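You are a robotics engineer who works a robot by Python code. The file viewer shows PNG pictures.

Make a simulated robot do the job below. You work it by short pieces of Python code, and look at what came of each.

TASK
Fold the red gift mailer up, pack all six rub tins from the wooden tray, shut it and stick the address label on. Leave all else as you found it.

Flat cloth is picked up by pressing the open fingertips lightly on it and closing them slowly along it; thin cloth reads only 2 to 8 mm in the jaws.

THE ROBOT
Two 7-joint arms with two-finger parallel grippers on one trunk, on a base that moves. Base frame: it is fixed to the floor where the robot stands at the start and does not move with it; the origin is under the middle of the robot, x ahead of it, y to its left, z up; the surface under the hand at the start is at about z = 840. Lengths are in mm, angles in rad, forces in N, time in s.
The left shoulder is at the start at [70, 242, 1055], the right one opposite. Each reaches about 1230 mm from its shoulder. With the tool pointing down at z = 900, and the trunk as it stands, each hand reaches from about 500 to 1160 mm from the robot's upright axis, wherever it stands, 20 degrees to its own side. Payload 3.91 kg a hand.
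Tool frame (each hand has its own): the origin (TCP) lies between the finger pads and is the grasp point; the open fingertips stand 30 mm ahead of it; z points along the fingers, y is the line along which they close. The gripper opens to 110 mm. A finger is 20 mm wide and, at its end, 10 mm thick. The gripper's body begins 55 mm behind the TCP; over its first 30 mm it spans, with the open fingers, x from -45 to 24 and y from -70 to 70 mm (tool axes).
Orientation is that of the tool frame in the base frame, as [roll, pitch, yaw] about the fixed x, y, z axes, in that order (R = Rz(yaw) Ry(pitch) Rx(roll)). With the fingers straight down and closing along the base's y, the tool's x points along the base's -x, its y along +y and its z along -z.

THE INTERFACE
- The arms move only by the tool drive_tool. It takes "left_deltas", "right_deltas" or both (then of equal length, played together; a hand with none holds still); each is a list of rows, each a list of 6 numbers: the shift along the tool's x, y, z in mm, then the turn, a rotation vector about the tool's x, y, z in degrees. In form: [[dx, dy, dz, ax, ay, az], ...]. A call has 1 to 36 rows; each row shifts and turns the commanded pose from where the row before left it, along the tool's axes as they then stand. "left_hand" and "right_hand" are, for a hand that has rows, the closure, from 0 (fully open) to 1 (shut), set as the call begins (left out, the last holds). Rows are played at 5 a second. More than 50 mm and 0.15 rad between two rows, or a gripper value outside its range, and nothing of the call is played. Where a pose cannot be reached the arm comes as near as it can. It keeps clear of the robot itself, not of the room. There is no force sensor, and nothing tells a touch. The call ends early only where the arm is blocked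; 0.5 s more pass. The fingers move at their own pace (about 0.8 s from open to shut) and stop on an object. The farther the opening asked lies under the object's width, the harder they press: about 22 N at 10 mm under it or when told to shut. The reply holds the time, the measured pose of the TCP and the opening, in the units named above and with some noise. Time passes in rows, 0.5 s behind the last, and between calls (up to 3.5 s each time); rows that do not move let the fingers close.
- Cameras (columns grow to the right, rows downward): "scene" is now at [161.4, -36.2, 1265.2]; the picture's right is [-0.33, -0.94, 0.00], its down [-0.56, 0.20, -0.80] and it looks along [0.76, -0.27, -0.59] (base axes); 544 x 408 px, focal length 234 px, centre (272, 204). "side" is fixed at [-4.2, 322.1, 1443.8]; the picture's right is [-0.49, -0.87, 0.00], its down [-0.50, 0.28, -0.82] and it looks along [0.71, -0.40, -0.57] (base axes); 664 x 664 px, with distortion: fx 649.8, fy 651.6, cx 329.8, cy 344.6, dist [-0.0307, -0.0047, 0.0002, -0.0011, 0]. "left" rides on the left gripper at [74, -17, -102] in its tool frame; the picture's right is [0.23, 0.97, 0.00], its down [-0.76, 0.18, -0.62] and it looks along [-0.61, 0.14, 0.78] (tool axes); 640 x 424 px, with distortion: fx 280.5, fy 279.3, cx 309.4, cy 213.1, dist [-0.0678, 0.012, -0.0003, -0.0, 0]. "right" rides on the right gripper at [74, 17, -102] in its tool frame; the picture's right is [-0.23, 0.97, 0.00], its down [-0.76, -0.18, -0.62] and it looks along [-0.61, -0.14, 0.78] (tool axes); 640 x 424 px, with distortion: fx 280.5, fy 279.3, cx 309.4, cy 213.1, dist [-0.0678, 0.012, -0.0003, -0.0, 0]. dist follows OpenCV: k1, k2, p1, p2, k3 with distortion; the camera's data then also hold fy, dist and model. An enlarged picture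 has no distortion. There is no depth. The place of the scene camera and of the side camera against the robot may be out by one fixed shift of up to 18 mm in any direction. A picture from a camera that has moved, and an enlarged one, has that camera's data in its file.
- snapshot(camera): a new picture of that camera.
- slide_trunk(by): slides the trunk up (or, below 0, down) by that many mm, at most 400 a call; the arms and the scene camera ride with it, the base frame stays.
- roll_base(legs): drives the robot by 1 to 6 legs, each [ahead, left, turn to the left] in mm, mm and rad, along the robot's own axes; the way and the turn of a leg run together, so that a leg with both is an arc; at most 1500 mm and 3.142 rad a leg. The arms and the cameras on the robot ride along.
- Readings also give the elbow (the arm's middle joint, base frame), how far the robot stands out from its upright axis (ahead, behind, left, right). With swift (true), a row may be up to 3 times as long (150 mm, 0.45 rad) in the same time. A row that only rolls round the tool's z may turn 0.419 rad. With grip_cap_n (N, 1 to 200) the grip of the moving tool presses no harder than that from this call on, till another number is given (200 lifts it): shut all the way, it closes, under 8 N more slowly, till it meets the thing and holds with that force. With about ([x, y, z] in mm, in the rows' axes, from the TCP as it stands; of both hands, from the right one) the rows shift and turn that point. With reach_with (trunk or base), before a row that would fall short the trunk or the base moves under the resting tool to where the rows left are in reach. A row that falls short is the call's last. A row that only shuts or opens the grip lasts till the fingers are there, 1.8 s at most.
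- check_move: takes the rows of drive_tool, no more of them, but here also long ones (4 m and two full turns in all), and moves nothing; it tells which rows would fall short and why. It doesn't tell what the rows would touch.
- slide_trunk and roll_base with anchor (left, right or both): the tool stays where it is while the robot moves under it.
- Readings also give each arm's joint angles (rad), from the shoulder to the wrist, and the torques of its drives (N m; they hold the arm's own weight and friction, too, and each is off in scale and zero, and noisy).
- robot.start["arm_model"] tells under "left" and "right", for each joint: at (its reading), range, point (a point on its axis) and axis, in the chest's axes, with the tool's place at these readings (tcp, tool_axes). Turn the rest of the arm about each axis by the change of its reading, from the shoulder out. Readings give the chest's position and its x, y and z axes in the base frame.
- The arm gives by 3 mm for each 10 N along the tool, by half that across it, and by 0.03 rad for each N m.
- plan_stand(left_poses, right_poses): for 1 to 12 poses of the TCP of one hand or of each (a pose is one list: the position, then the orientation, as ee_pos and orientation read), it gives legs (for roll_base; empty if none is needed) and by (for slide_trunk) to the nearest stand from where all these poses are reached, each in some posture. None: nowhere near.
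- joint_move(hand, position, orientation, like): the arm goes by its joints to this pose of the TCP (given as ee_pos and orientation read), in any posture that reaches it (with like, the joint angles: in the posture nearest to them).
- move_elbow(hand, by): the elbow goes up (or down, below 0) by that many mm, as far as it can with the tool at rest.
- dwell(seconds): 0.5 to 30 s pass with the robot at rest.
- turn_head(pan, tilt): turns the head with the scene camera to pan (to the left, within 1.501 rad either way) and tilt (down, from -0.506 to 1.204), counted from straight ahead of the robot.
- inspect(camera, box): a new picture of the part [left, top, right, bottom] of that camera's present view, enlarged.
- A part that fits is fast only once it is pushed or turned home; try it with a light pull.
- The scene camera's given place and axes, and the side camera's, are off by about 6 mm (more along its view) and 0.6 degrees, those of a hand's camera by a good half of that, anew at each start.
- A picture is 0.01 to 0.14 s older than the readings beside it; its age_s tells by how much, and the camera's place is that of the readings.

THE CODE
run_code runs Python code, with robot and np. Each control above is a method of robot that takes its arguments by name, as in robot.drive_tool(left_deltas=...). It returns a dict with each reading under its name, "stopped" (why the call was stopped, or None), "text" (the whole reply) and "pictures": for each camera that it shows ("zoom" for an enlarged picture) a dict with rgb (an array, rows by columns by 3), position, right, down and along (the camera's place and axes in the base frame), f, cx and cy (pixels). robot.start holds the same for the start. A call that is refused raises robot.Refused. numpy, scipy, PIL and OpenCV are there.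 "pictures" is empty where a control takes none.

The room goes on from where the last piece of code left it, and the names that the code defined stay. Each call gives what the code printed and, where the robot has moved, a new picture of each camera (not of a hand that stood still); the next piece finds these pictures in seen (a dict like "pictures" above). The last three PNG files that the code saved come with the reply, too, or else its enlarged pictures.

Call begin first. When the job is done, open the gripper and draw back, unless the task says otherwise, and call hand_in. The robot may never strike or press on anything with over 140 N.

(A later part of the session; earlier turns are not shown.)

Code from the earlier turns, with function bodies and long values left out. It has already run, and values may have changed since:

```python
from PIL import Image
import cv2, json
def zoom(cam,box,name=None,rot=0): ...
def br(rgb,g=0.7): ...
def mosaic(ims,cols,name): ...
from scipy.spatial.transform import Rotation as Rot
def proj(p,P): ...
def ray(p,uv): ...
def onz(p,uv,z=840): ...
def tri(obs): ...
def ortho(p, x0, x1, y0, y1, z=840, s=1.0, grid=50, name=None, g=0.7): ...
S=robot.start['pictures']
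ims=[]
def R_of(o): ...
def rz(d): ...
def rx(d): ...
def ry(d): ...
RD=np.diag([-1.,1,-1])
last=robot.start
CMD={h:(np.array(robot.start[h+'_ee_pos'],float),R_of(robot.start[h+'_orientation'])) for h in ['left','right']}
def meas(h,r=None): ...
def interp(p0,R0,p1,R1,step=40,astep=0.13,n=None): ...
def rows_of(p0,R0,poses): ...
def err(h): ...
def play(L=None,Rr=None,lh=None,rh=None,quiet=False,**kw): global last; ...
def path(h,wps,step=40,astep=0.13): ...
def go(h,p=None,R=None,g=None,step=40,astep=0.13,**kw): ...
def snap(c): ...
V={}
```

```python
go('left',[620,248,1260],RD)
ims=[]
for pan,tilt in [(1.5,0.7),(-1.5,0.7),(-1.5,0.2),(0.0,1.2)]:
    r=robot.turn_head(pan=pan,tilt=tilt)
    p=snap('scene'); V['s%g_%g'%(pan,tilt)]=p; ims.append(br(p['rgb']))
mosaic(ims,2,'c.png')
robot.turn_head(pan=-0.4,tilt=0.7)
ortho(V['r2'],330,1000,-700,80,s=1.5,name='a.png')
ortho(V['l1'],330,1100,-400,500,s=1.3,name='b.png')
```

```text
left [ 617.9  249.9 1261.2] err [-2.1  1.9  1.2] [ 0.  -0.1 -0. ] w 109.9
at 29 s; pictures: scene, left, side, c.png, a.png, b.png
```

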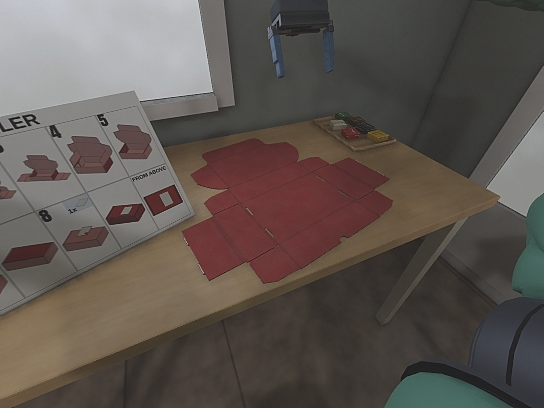

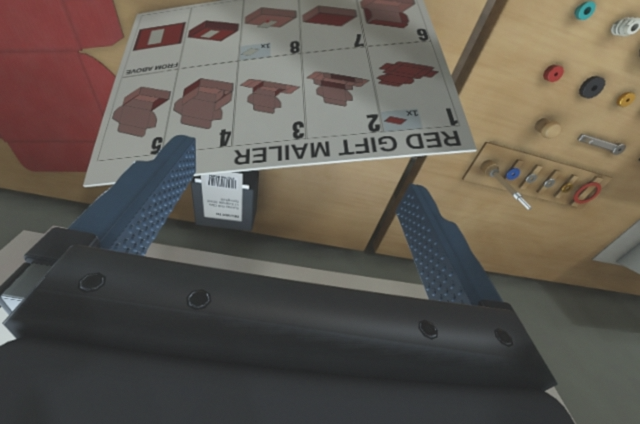

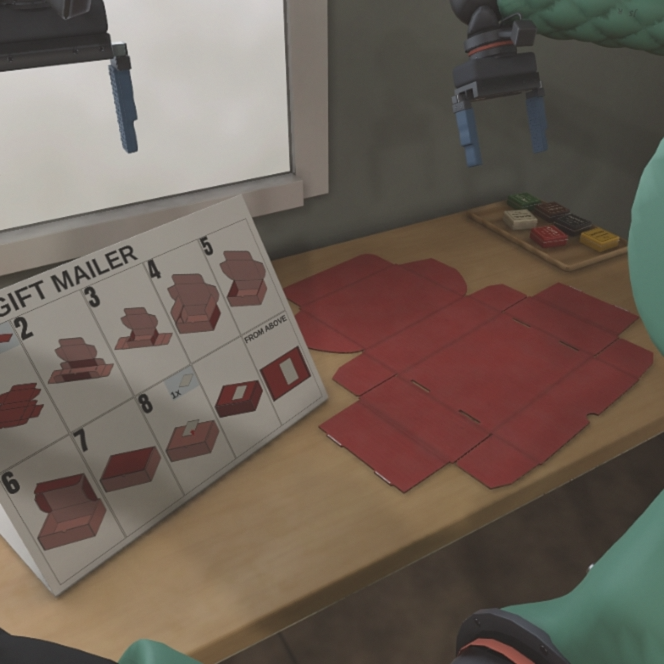

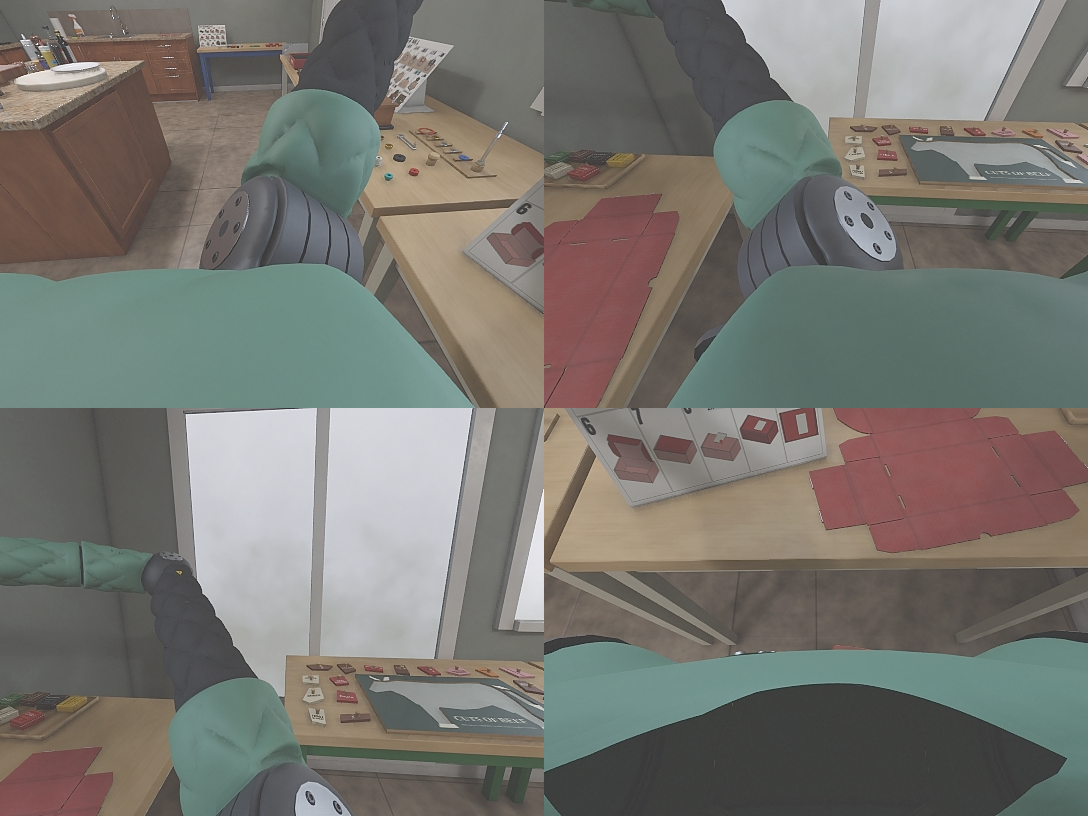

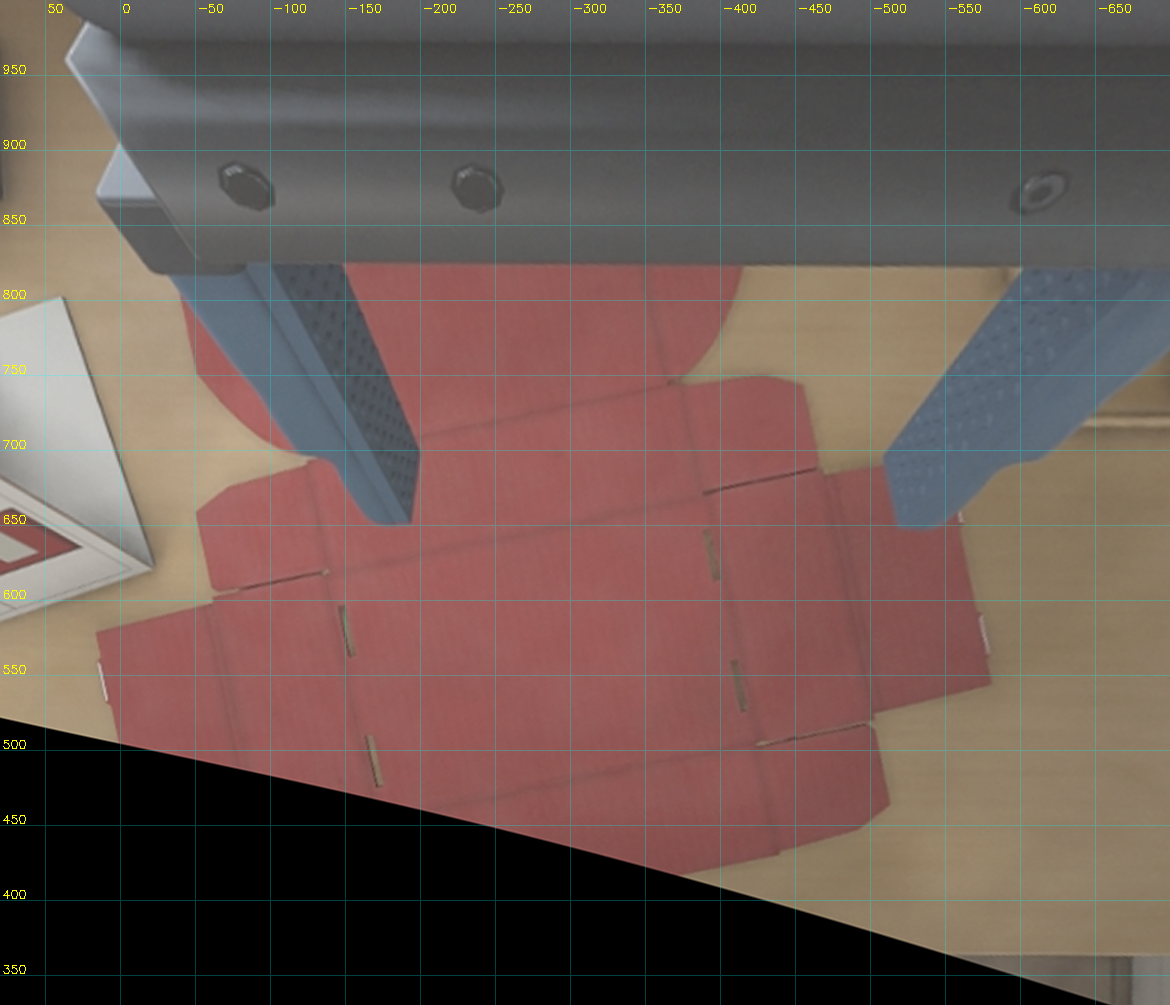

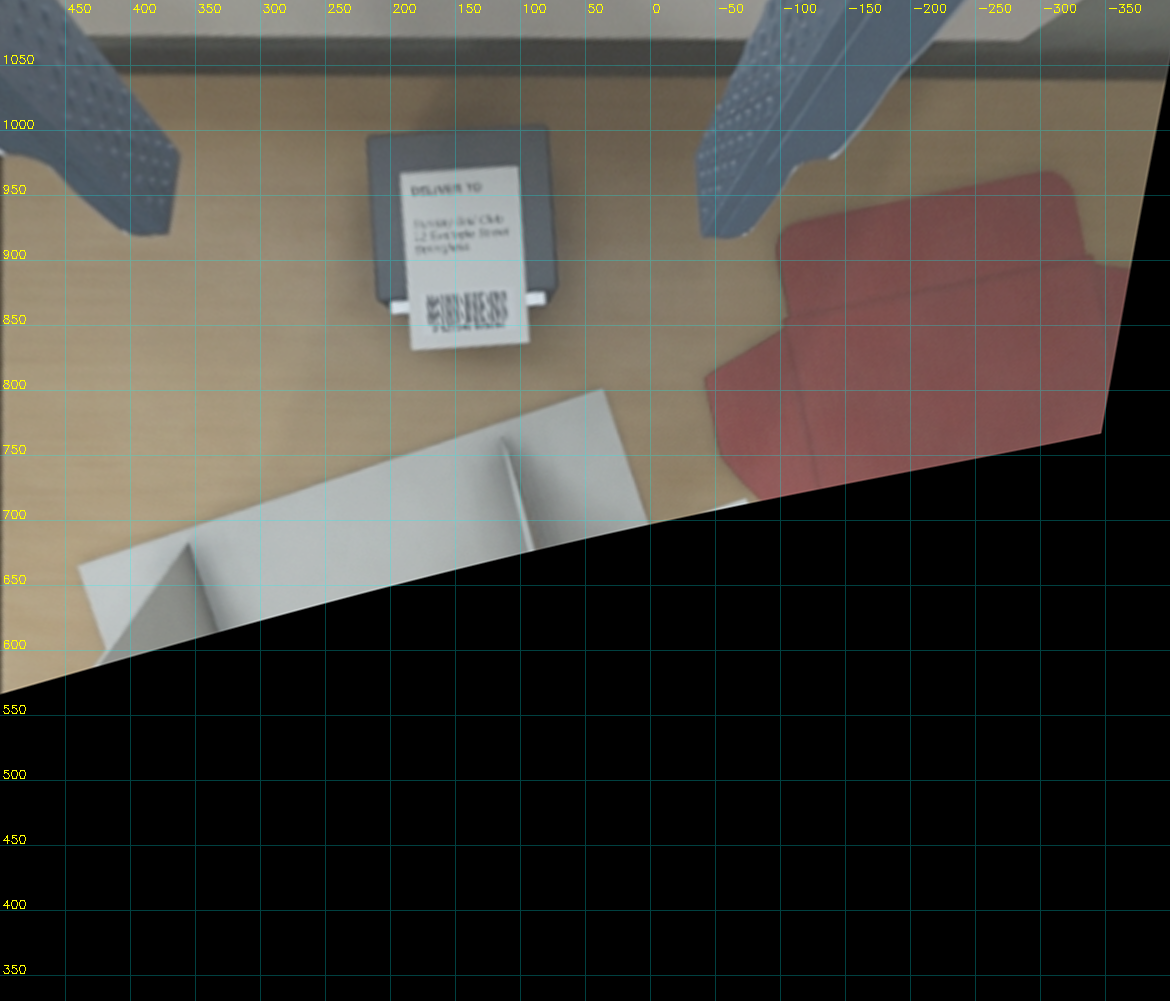

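```python
p=V['s-1.5_0.7']
for z in (760,840,900):
    print(z,[np.round(onz(p,uv,z)) for uv in [(290,118),(300,196),(540,202)]])
print('legs',np.round(onz(p,(445,238),0)))
p=V['s1.5_0.7']
print('island',[np.round(onz(p,uv,0)) for uv in [(122,255),(165,170),(0,260)]],[np.round(onz(p,uv,900)) for uv in [(40,122),(143,63)]])
p=V['s0_1.2']
print('table legs',[np.round(onz(p,uv,0)) for uv in [(190,236),(416,232)]])
```

```text
760 [array([   59., -1487.,   760.]), array([  14., -745.,  760.]), array([-799., -779.,  760.])]
840 [array([   60., -1265.,   840.]), array([  22., -642.,  840.]), array([-660., -671.,  840.])]
900 [array([   61., -1098.,   900.]), array([  29., -564.,  900.]), array([-555., -590.,  900.])]
legs [-1100. -1319.     0.]
island [array([-874., 1148.,    0.]), array([-886., 2220.,    0.]), array([-1664.,  1168.,     0.])] [array([-834., 1137.,  900.]), array([-883., 2507.,  900.])]
table legs [array([403., 434.,   0.]), array([ 425., -765.,    0.])]
at 29 s; pictures: none, as the robot has not moved
```

```python
last=robot.roll_base(legs=[[-230,-100,0]])
print(last['text'])
for h in CMD: CMD[h]=meas(h)
robot.turn_head(pan=-1.5,tilt=0.7)
p=snap('scene'); V['s2']=p
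Image.fromarray(cv2.resize(br(p['rgb']),None,fx=2,fy=2)).save('a.png')
Image.fromarray(cv2.resize(br(V['s-1.5_0.7']['rgb']),None,fx=2,fy=2)).save('b.png')
robot.turn_head(pan=-0.1,tilt=0.6)
```

```text
t: 31.2
left_ee_pos: [389.2, 148.6, 1261.2]
left_orientation: [-3.141, 0.003, 3.141]
left_width: 109.9
left_joint angles: [2.442, 0.881, -1.868, 1.888, -0.944, 1.772, -2.152]
left_joint torques: [32.95, -15.29, 16.17, -12.64, -0.01, 0.25, -0.03]
left_elbow: [88.9, 535.7, 1330.4]
right_ee_pos: [429.9, -429.2, 1151.9]
right_orientation: [3.141, -0.441, 3.14]
right_width: 109.9
right_joint angles: [2.257, 0.923, -1.965, 1.761, -0.824, 1.96, -2.281]
right_joint torques: [38.93, -13.91, 16.79, -6.0, 0.19, 0.32, 0.0]
right_elbow: [122.7, -750.5, 1268.5]
trunk travel left (down, up): [-500.0, 440.0]
robot x, y, heading: [-228.5, -98.8, 0.008]
stands out: [806.0, 270.0, 728.0, 748.0]
chest position: [-220.9, -100.9, 1054.3]
chest axes: [[1.0, 0.0007, -0.0079], [-0.0007, 1.0, 0.0004], [0.0079, -0.0004, 1.0]]
head pan, tilt: [-0.401, 0.7]
at 35 s; pictures: scene, right, left, side, a.png, b.png
```

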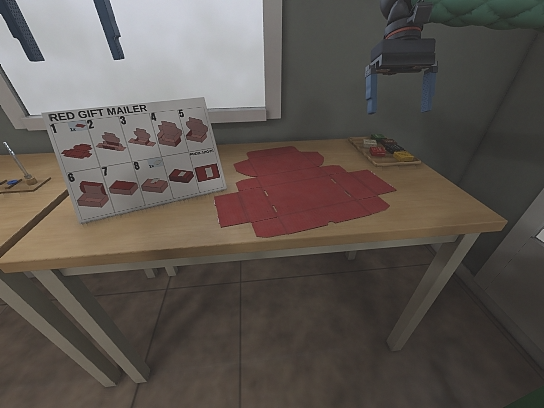

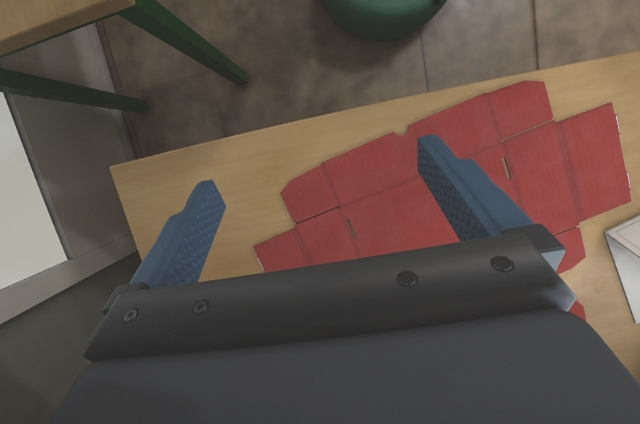

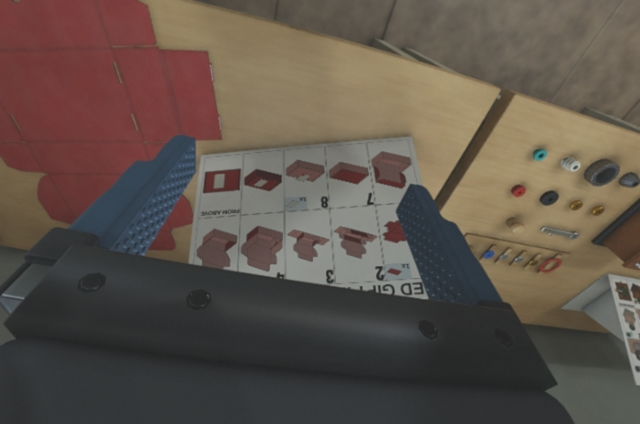

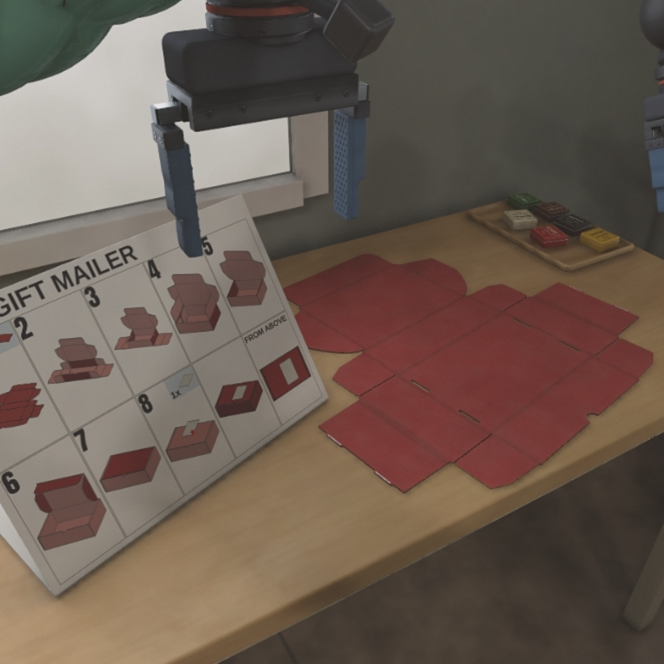

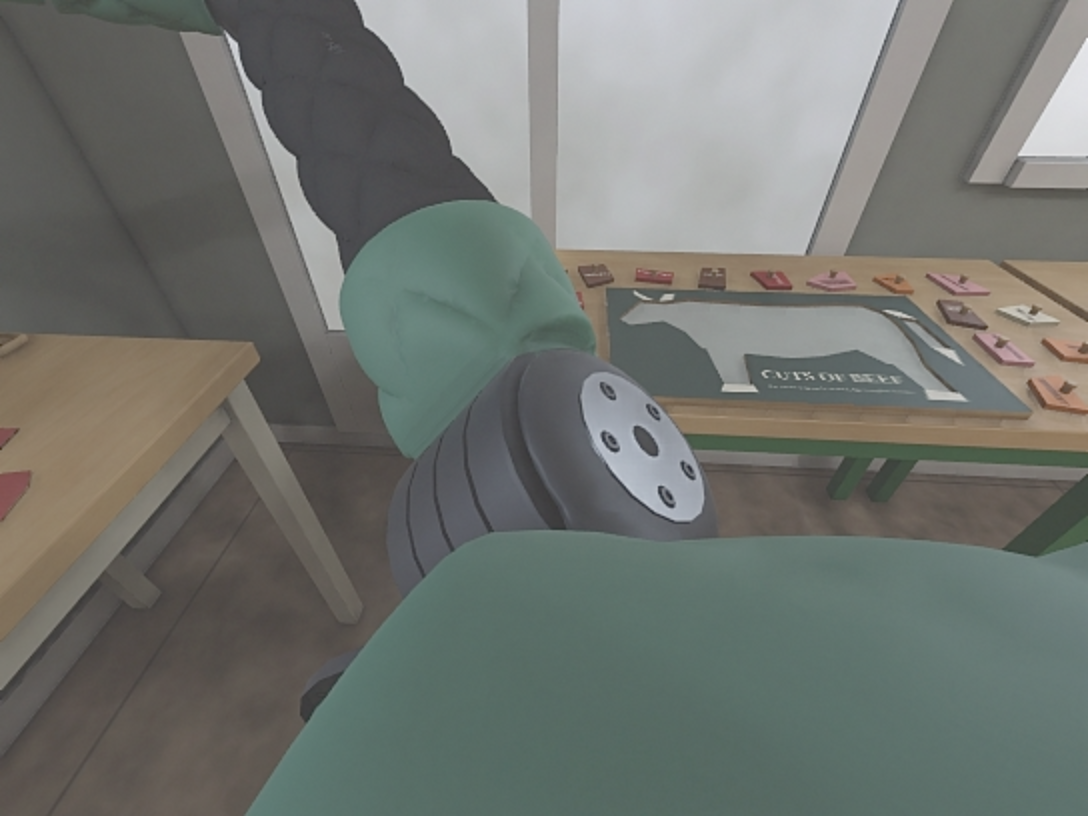

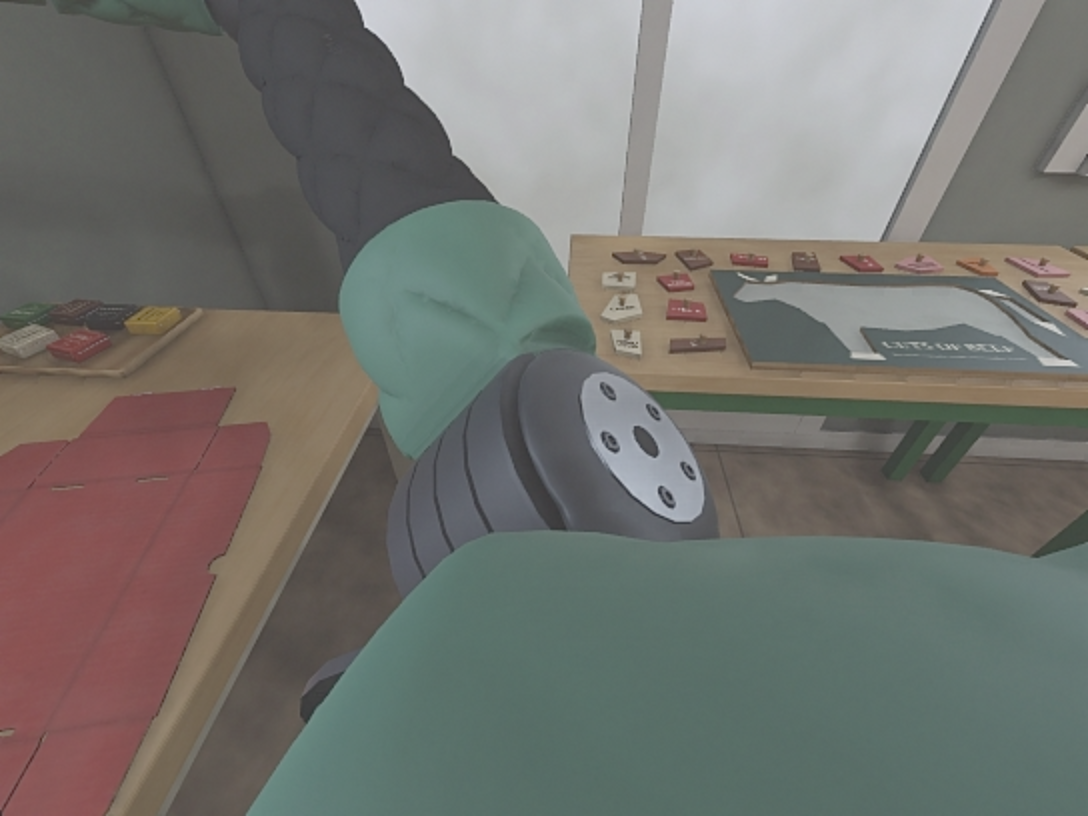

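```python
print(tri([(V['s2'],(606/2,288/2)),(V['s-1.5_0.7'],(710/2,270/2))]))
print(tri([(V['s2'],(738/2,388/2)),(V['s-1.5_0.7'],(864/2,355/2))]))
last=robot.roll_base(legs=[[0,-130,0]])
last=robot.slide_trunk(by=200)
print(last['text'])
for h in CMD: CMD[h]=meas(h)
go('left',[420,-30,1250],RD)
go('right',[600,-300,1150],ry(15)@RD)
V['r3']=snap('right')
last=robot.turn_head(pan=-0.15,tilt=0.8)
print(last['text'])
ortho(V['r3'],330,1000,-700,80,s=1.5,name='a.png')
```

```text
(array([ -224.06648478, -1093.7677275 ,   835.86703504]), [np.float64(1.9984443842528576), np.float64(1.9984443842527626)])
(array([-412.19508455, -779.79631405,  834.16633572]), [np.float64(2.5975917618097246), np.float64(2.597591761810195)])
t: 39.6
left_ee_pos: [390.5, 20.0, 1459.7]
left_orientation: [-3.141, 0.001, -3.14]
left_width: 109.9
left_joint angles: [2.443, 0.883, -1.866, 1.89, -0.942, 1.773, -2.15]
left_joint torques: [34.04, -14.65, 17.18, -12.2, 0.1, 0.32, 0.01]
left_elbow: [84.4, 412.2, 1531.4]
right_ee_pos: [431.9, -556.9, 1351.3]
right_orientation: [3.141, -0.441, 3.14]
right_width: 109.9
right_joint angles: [2.258, 0.925, -1.963, 1.765, -0.822, 1.962, -2.279]
right_joint torques: [39.32, -14.1, 16.41, -4.84, 0.44, 0.37, -0.07]
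right_elbow: [125.5, -880.8, 1465.7]
trunk travel left (down, up): [-700.0, 240.0]
robot x, y, heading: [-229.9, -231.3, 0.001]
stands out: [807.0, 270.0, 728.0, 749.0]
chest position: [-217.8, -228.9, 1252.5]
chest axes: [[1.0, 0.0017, -0.0084], [-0.0016, 1.0, 0.0004], [0.0084, -0.0004, 1.0]]
head pan, tilt: [-0.101, 0.6]
left [ 419.6  -29.2 1250.9] err [-0.4  0.8  0.9] [-0.  -0.2  0.1] w 109.9
right [ 600.  -298.3 1148.6] err [ 0.   1.7 -1.4] [-0.  -0.1  0.2] w 109.9
t: 45.5
left_ee_pos: [420.4, -27.4, 1250.3]
left_orientation: [-3.138, 0.002, -3.139]
left_width: 109.9
left_joint angles: [2.232, 0.855, -1.972, 2.065, -1.155, 1.477, -2.037]
left_joint torques: [37.99, -10.4, 18.35, -10.32, -0.07, 0.18, -0.05]
left_elbow: [151.8, 399.5, 1478.5]
right_ee_pos: [600.2, -299.9, 1150.1]
right_orientation: [-3.141, -0.26, -3.138]
right_width: 109.9
right_joint angles: [1.943, 0.456, -1.965, 1.489, -1.016, 1.538, -2.232]
right_joint torques: [53.3, 1.25, 17.2, -4.63, 0.16, 0.19, 0.28]
right_elbow: [313.9, -675.1, 1421.7]
trunk travel left (down, up): [-700.0, 240.0]
robot x, y, heading: [-229.9, -231.3, 0.001]
stands out: [943.0, 270.0, 720.0, 544.0]
chest position: [-215.7, -226.8, 1251.7]
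chest axes: [[0.9999, 0.0016, -0.0101], [-0.0016, 1.0, -0.0013], [0.0101, 0.0013, 0.9999]]
head pan, tilt: [-0.148, 0.799]
at 46 s; pictures: scene, right, left, side, a.png
```

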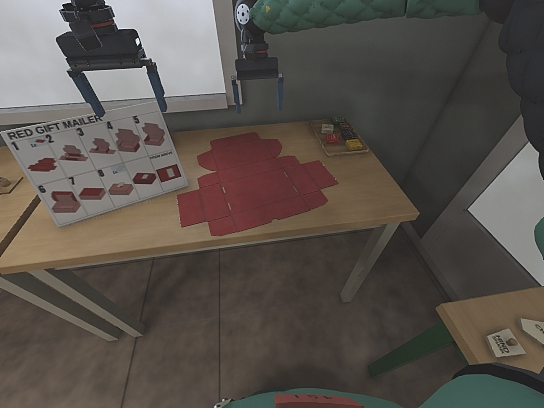

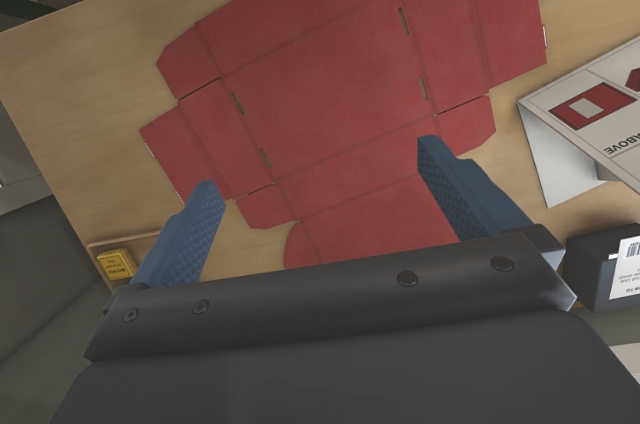

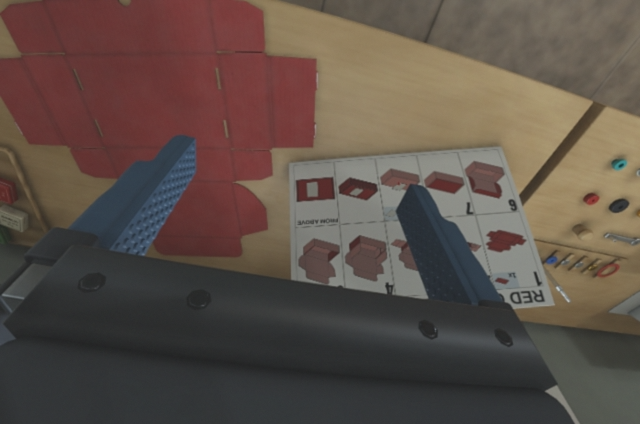

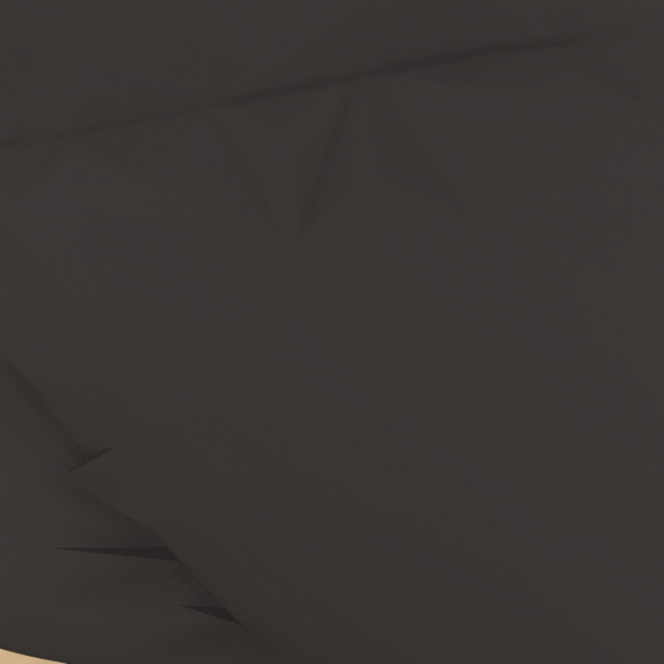

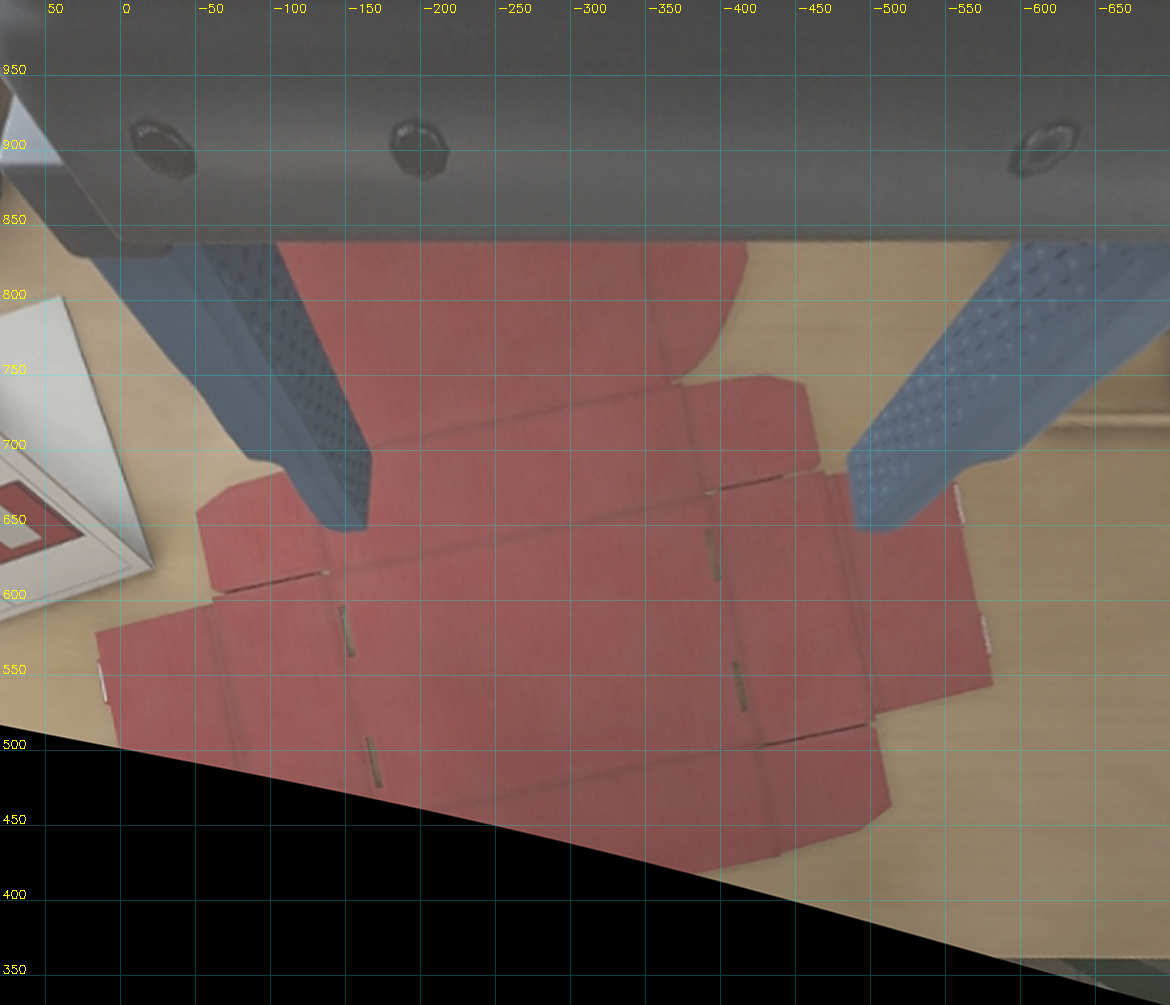

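```python
import time
def hires(cam,box=(0,0,640,424),nx=3,ny=2):
    ps=[]
    xs=np.linspace(box[0],box[2],nx+1); ys=np.linspace(box[1],box[3],ny+1)
    for i in range(nx):
        for j in range(ny):
            ps.append(zoom(cam,[max(box[0],xs[i]-8),max(box[1],ys[j]-8),min(box[2],xs[i+1]+8),min(box[3],ys[j+1]+8)]))
    return ps
def orthoF(ps,O,ex,ey,a0,a1,b0,b1,s=2.0,grid=20,name=None,g=0.7):
    # picture up = +a (along ex), left = +b (along ey)
    As=a1-np.arange(int((a1-a0)*s))/s; Bs=b1-np.arange(int((b1-b0)*s))/s
    A,B=np.meshgrid(As,Bs,indexing='ij')
    P=np.array(O,float)+A[...,None]*np.array(ex,float)+B[...,None]*np.array(ey,float)
    out=np.zeros(A.shape+(3,),np.uint8); best=np.full(A.shape,-1.)
    for p in ps:
        uv=proj(p,P).astype(np.float32); H,W=p['rgb'].shape[:2]
        m=np.minimum(np.minimum(uv[...,0],W-uv[...,0]),np.minimum(uv[...,1],H-uv[...,1]))
        im=cv2.remap(br(p['rgb'],g),uv[...,0]-0.5,uv[...,1]-0.5,cv2.INTER_LINEAR)
        k=(m>best)&(m>0); out[k]=im[k]; best[k]=m[k]
    if grid:
        ov=out.copy()
        for a in np.arange(np.ceil(a0/grid)*grid,a1,grid):
            r=int(round((a1-a)*s)); cv2.line(ov,(0,r),(out.shape[1],r),(0,255,255),1)
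            for t in (out,ov): cv2.putText(t,str(int(a)),(2,r-2),0,0.4,(255,255,0),1)
        for b in np.arange(np.ceil(b0/grid)*grid,b1,grid):
            c=int(round((b1-b)*s)); cv2.line(ov,(c,0),(c,out.shape[0]),(0,255,255),1)
            for t in (out,ov): cv2.putText(t,str(int(b)),(c+2,12),0,0.4,(255,255,0),1)
        out=cv2.addWeighted(out,0.82,ov,0.18,0)
    if name: Image.fromarray(out).save(name)
    return out
go('right',[520,-290,1190],rz(-11)@ry(15)@RD)
t=time.time()
H1=hires('right',(60,0,640,260),4,2)
print(time.time()-t)
go('right',[800,-250,1190],rz(-11)@ry(15)@RD)
H2=hires('right',(60,0,640,260),4,2)
th=11.8
ex=rz(th)@[1,0,0]; ey=rz(th)@[0,1,0]
orthoF(H1,[561,-280,843],ex,ey,-180,180,-310,310,s=2.2,name='a.png')
orthoF(H2,[561,-280,843],ex,ey,70,430,-310,310,s=2.2,name='b.png')
```

```text
right [ 519.6 -289.6 1189.6] err [-0.4  0.4 -0.4] [-0.3 -0.3  0.2] w 109.9
7.2529847621917725
right [ 800.5 -247.3 1188.6] err [ 0.5  2.7 -1.4] [-0.2  0.2  0.4] w 109.9
at 49 s; pictures: scene, right, side, a.png, b.png
```

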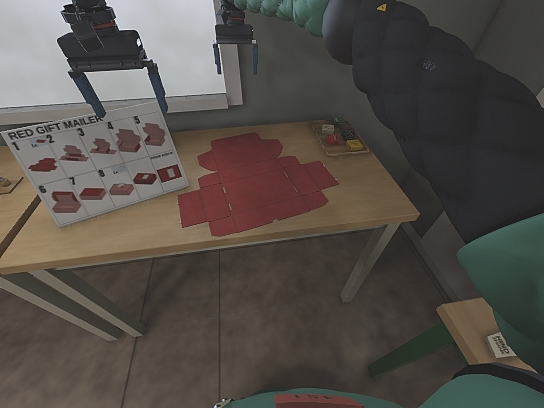

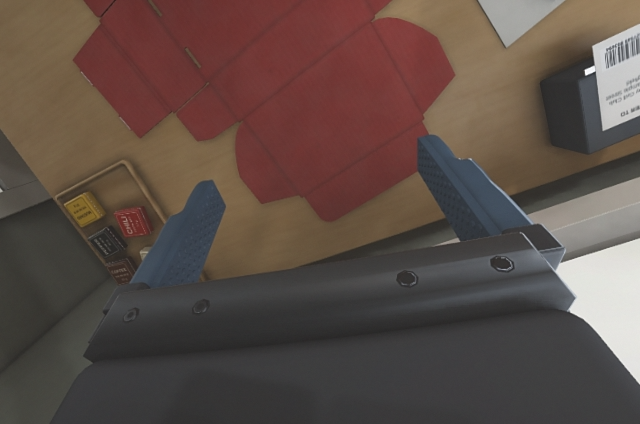

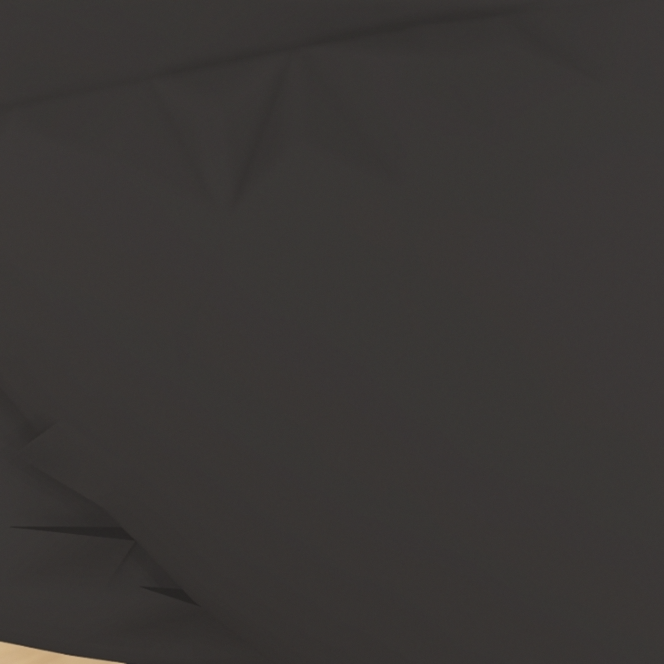

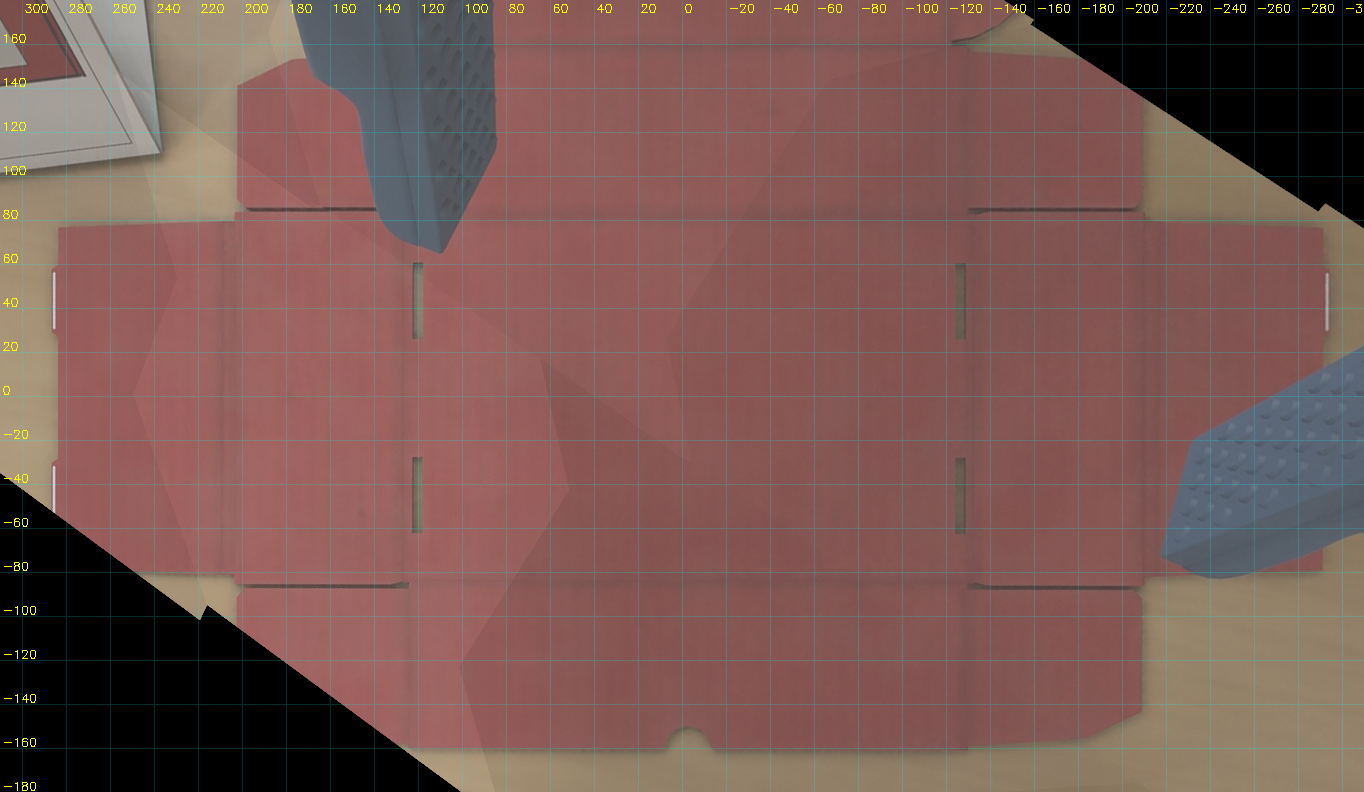

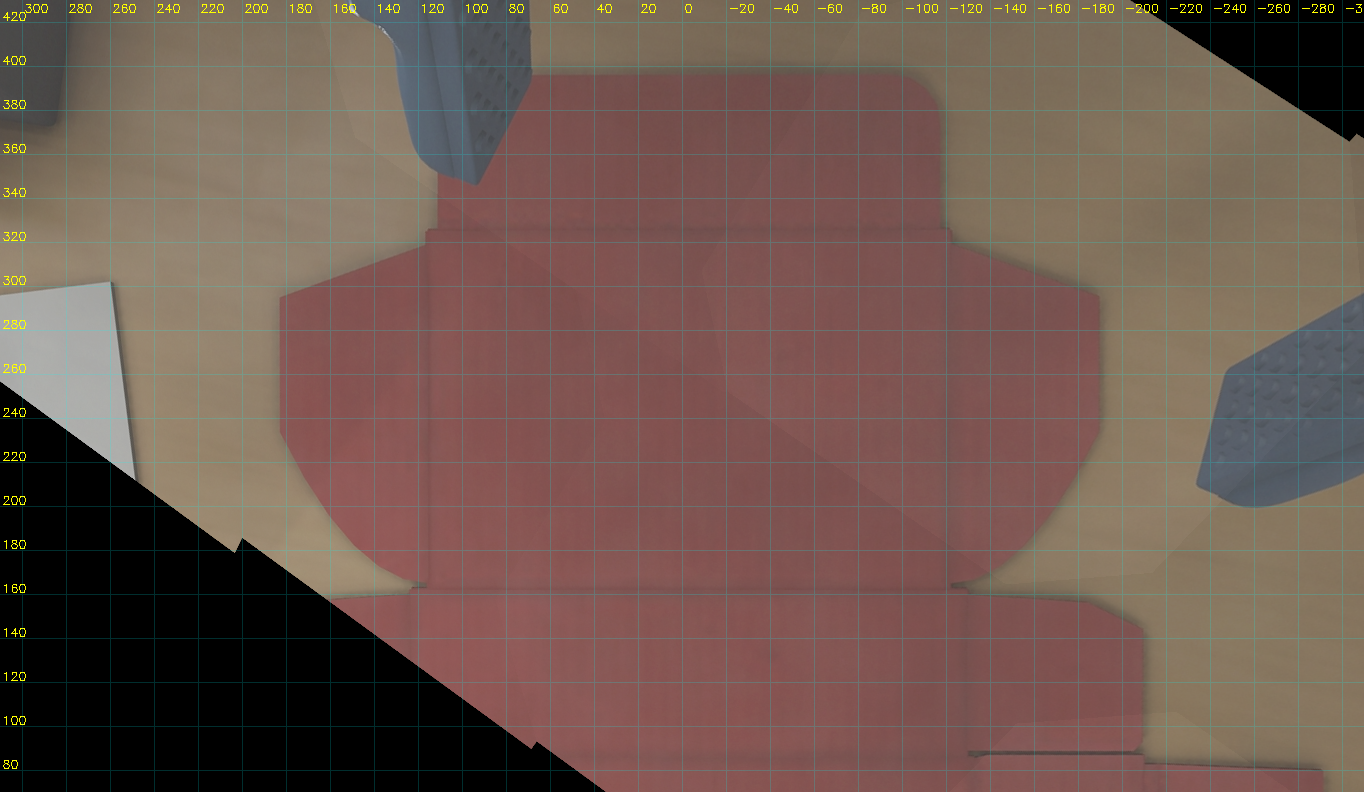

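```python
AM=robot.start['arm_model']
def chest(r=None):
    r=r or last
    return np.array(r['chest position'],float),np.array(r['chest axes'],float).T
def fk(h,q,ch=None):
    m=AM[h]; c,C=ch or chest()
    R=np.eye(3); t=np.zeros(3); pts=[];axs=[]
    for i in range(7):
        a=R@np.array(m['axis'][i]); p=R@np.array(m['point'][i])+t
        pts.append(C@p+c); axs.append(C@a)
        Q=Rot.from_rotvec(a/np.linalg.norm(a)*(q[i]-m['at'][i])).as_matrix()
        R=Q@R; t=Q@(t-p)+p
    P=C@(R@np.array(m['tcp'])+t)+c; RR=C@R@np.array(m['tool_axes']).T
    pts=np.array(pts);axs=np.array(axs)
    J=np.vstack([np.cross(axs,P-pts).T,axs.T])
    return P,RR,J,pts
for h in CMD:
    P,RR,J,pts=fk(h,last[h+'_joint angles']); print(h,P-meas(h)[0],np.degrees(Rot.from_matrix(RR@meas(h)[1].T).as_rotvec()),pts[3]-last[h+'_elbow'])
def ik(h,p,R,q0,ch=None,it=60):
    q=np.array(q0,float); lo,hi=np.array(AM[h]['range']).T
    for k in range(it):
        P,RR,J,_=fk(h,q,ch)
        e=np.r_[(np.array(p)-P)/300,Rot.from_matrix(R@RR.T).as_rotvec()]
        if np.linalg.norm(e)<1e-3: break
        Js=J.copy(); Js[:3]/=300
        w=np.clip(np.minimum(q-lo,hi-q)/0.4,0.03,1)
        dq=w*(Js.T@np.linalg.solve(Js@np.diag(w)@Js.T+1e-3*np.eye(6),e))
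        dq*=min(1,0.3/np.abs(dq).max()); q=np.clip(q+dq,lo,hi)
    return q,np.linalg.norm(e)
def chk(h,wps):
    ps=path(h,wps,step=1e9,astep=1.0)
    r=robot.check_move(**{h+'_deltas':rows_of(*CMD[h],ps)})
    print(h,r['text'][:700])
go('right',[600,-230,1030],RD,g=1.0)
go('left',[400,-130,1080],ry(-30)@RD)
p=snap('left')
uv=proj(p,CMD['right'][0]); print(uv)
zoom('left',[uv[0]-90,uv[1]-60,uv[0]+90,uv[1]+60],'a.png',180)
```

```text
left [-10.70940815   0.71631707   7.93066466] [ 0.09353058 -0.42852942 -0.03651442] [ 4.61848986  4.03954861 -1.22664658]
right [-9.0871681   0.22304004 11.99190744] [ 0.09953894 -0.5172848  -0.09493655] [4.14667712 6.55889635 1.47300687]
right [ 601.3 -229.3 1030.9] err [1.3 0.7 0.9] [-0.1 -0.1  0. ] w 0.3
left [ 399.6 -129.3 1081.1] err [-0.4  0.7  1.1] [-0.  -0.1 -0.1] w 109.9
[194.79674546 213.11057857]
at 53 s; pictures: scene, right, left, side, a.png
```

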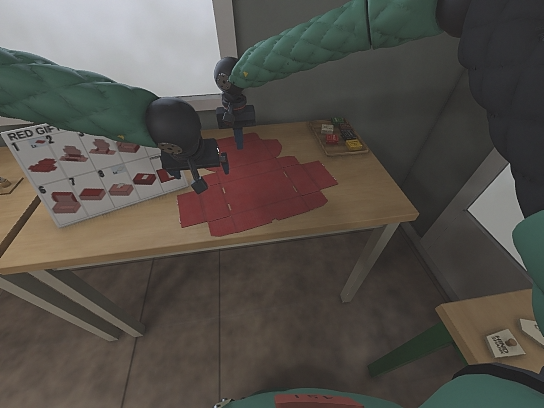

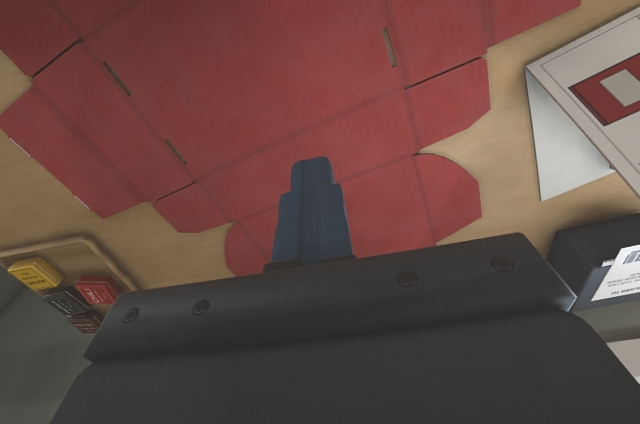

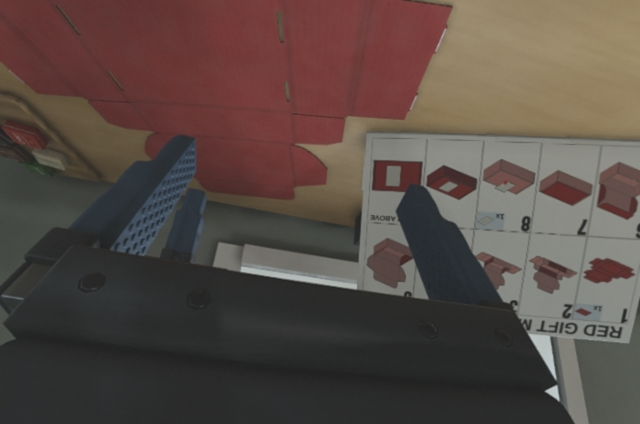

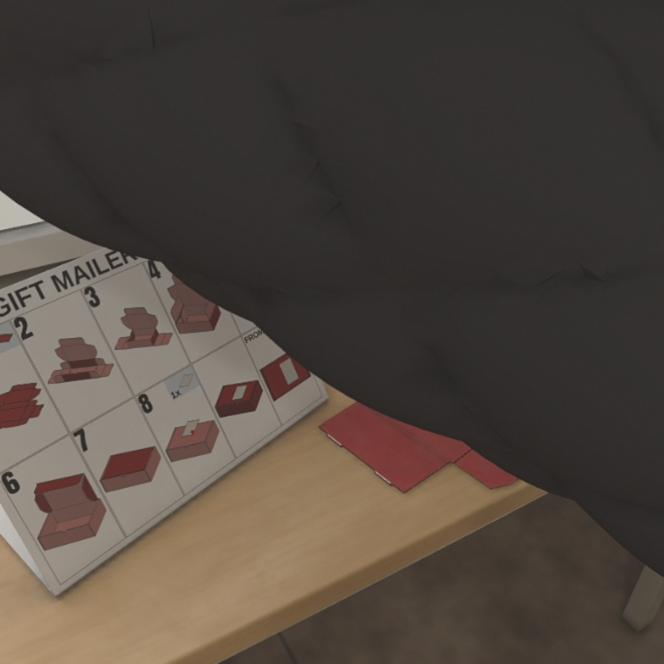

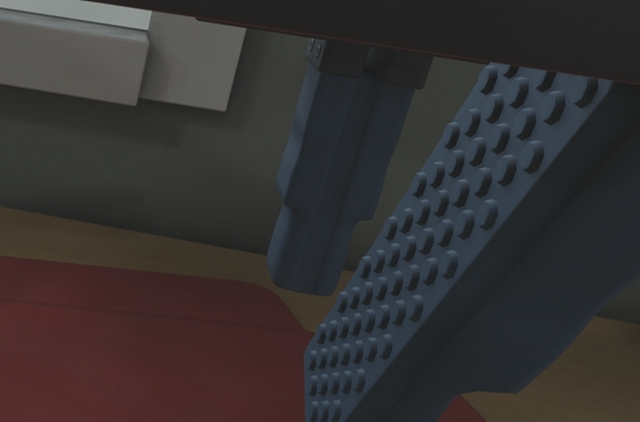

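```python
def tq(h,r=None): return np.array((r or last)[h+'_joint torques'],float)
def wrench(h,t0,r=None):
    r=r or last
    P,RR,J,_=fk(h,r[h+'_joint angles'],chest(r)); J=J.copy(); J[:3]/=1000
    w=1/np.array([1,1,.6,.6,.15,.15,.1])
    # force that the world puts on the tool, at the fingertips
    tip=RR[:,2]*0.03; Jt=J[:3]+np.cross(J[3:].T,tip).T
    F=np.linalg.lstsq(Jt.T*w[:,None],-(tq(h,r)-t0)*w,rcond=None)[0]
    return np.round(F,1)
BC=np.array([561,-280,0.])+(-1)*ex+(-3)*ey; print(BC)
go('left',[380,-30,1060],ry(-10)@RD)
go('right',[BC[0],BC[1],900],rz(11.8)@RD,g=0.0)
go('right',[BC[0],BC[1],882],None)
t0=tq('right')
for z in np.arange(879,866,-1.5):
    go('right',[BC[0],BC[1],z],None,quiet=True)
    F=wrench('right',t0)
    print(z,err('right'),F,tq('right'))
    if err('right')[0][2]>3.0 or F[2]>14: break
```

```text
[ 560.63462077 -283.14109822    0.        ]
left [ 378.6  -27.9 1060.9] err [-1.4  2.1  0.9] [ 0.  -0.3 -0.2] w 109.9
right [ 562.4 -284.9  899.1] err [ 1.8 -1.8 -0.9] [ 0.1 -0.2  0. ] w 109.7
right [ 562.3 -283.5  881.4] err [ 1.7 -0.4 -0.6] [-0.1 -0.1 -0.1] w 109.7
879.0 (array([1.4, 0.1, 0.7]), array([-0.1, -0.2, -0.1])) [-0.8 -0.1  2.4] [51.77  0.91 14.84 -1.34 -0.25 -0.11  0.22]
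877.5 (array([ 0.9,  0.8, -0.8]), array([-0.1, -0.1, -0.1])) [ 0.4 -0.6 -1.3] [ 5.354e+01 -3.700e-01  1.689e+01 -5.800e-01 -1.300e-01 -3.000e-02
 -3.000e-02]
876.0 (array([ 0.7, -1.3, -0.4]), array([-0.1, -0.2, -0.1])) [ 0.1  0.1 -0.9] [ 5.284e+01  2.360e+00  1.640e+01 -2.340e+00  1.400e-01 -1.000e-02
  2.500e-01]
874.5 (array([ 0.4, -1.7, -0.7]), array([-0.1, -0.1, -0.1])) [ 1.1 -0.2 -1.4] [ 5.335e+01  1.590e+00  1.664e+01 -1.900e-01  2.000e-02  1.000e-02
  1.400e-01]
873.0 (array([ 0.7, -0.2,  1.8]), array([-0.1, -0.1, -0.1])) [ 1.1 -0.8  1.3] [52.72  0.48 14.96  0.36  0.07 -0.14  0.1 ]
871.5 (array([ 0.7, -0.2,  3.2]), array([ 0. , -0. , -0.1])) [0.  0.1 4. ] [48.56 -0.75 14.86 -0.84 -0.29  0.2   0.15]
at 60 s; pictures: scene, right, left, side
```

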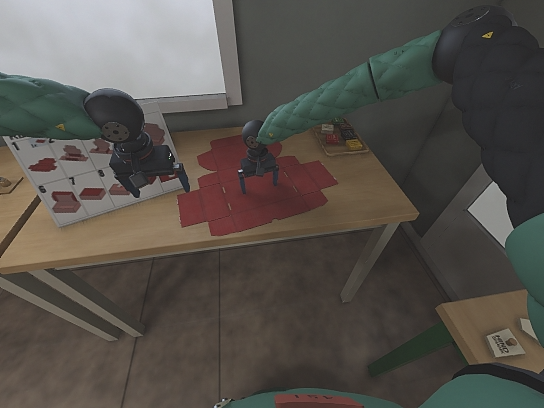

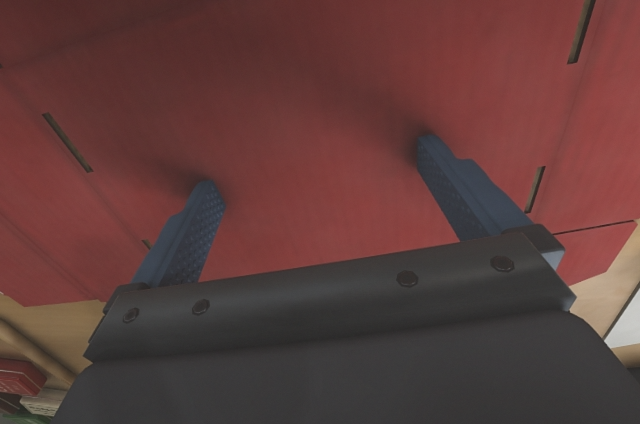

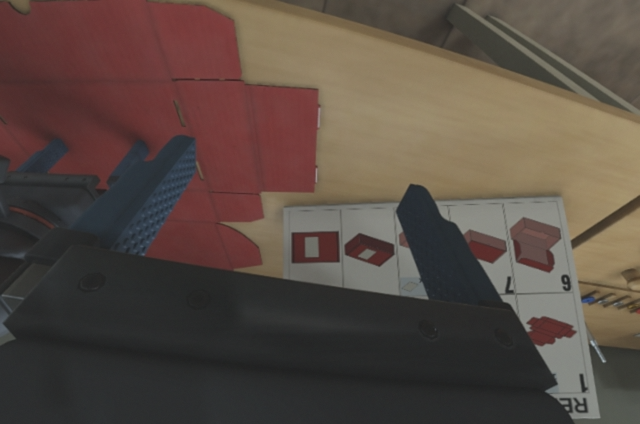

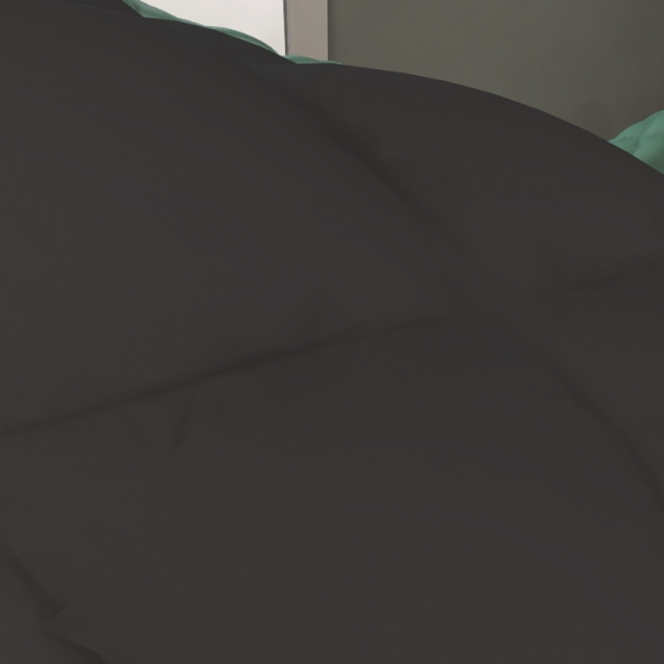

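```python
go('right',[BC[0],BC[1],870],None)
print(wrench('right',t0))
go('right',[BC[0]-25,BC[1]-35,870],rz(7)@RD,step=5)
print(wrench('right',t0))
```

```text
right [ 561.3 -283.3  874.7] err [ 0.7 -0.2  4.7] [ 0.1 -0.2 -0.1] w 109.6
[ 2.6 -2.1  8.4]
right [ 536.1 -317.7  873.1] err [0.5 0.4 3.1] [ 0.  -0.3  0.3] w 109.8
[ 2.6  2.8 10.5]
at 62 s; pictures: scene, right, side
```

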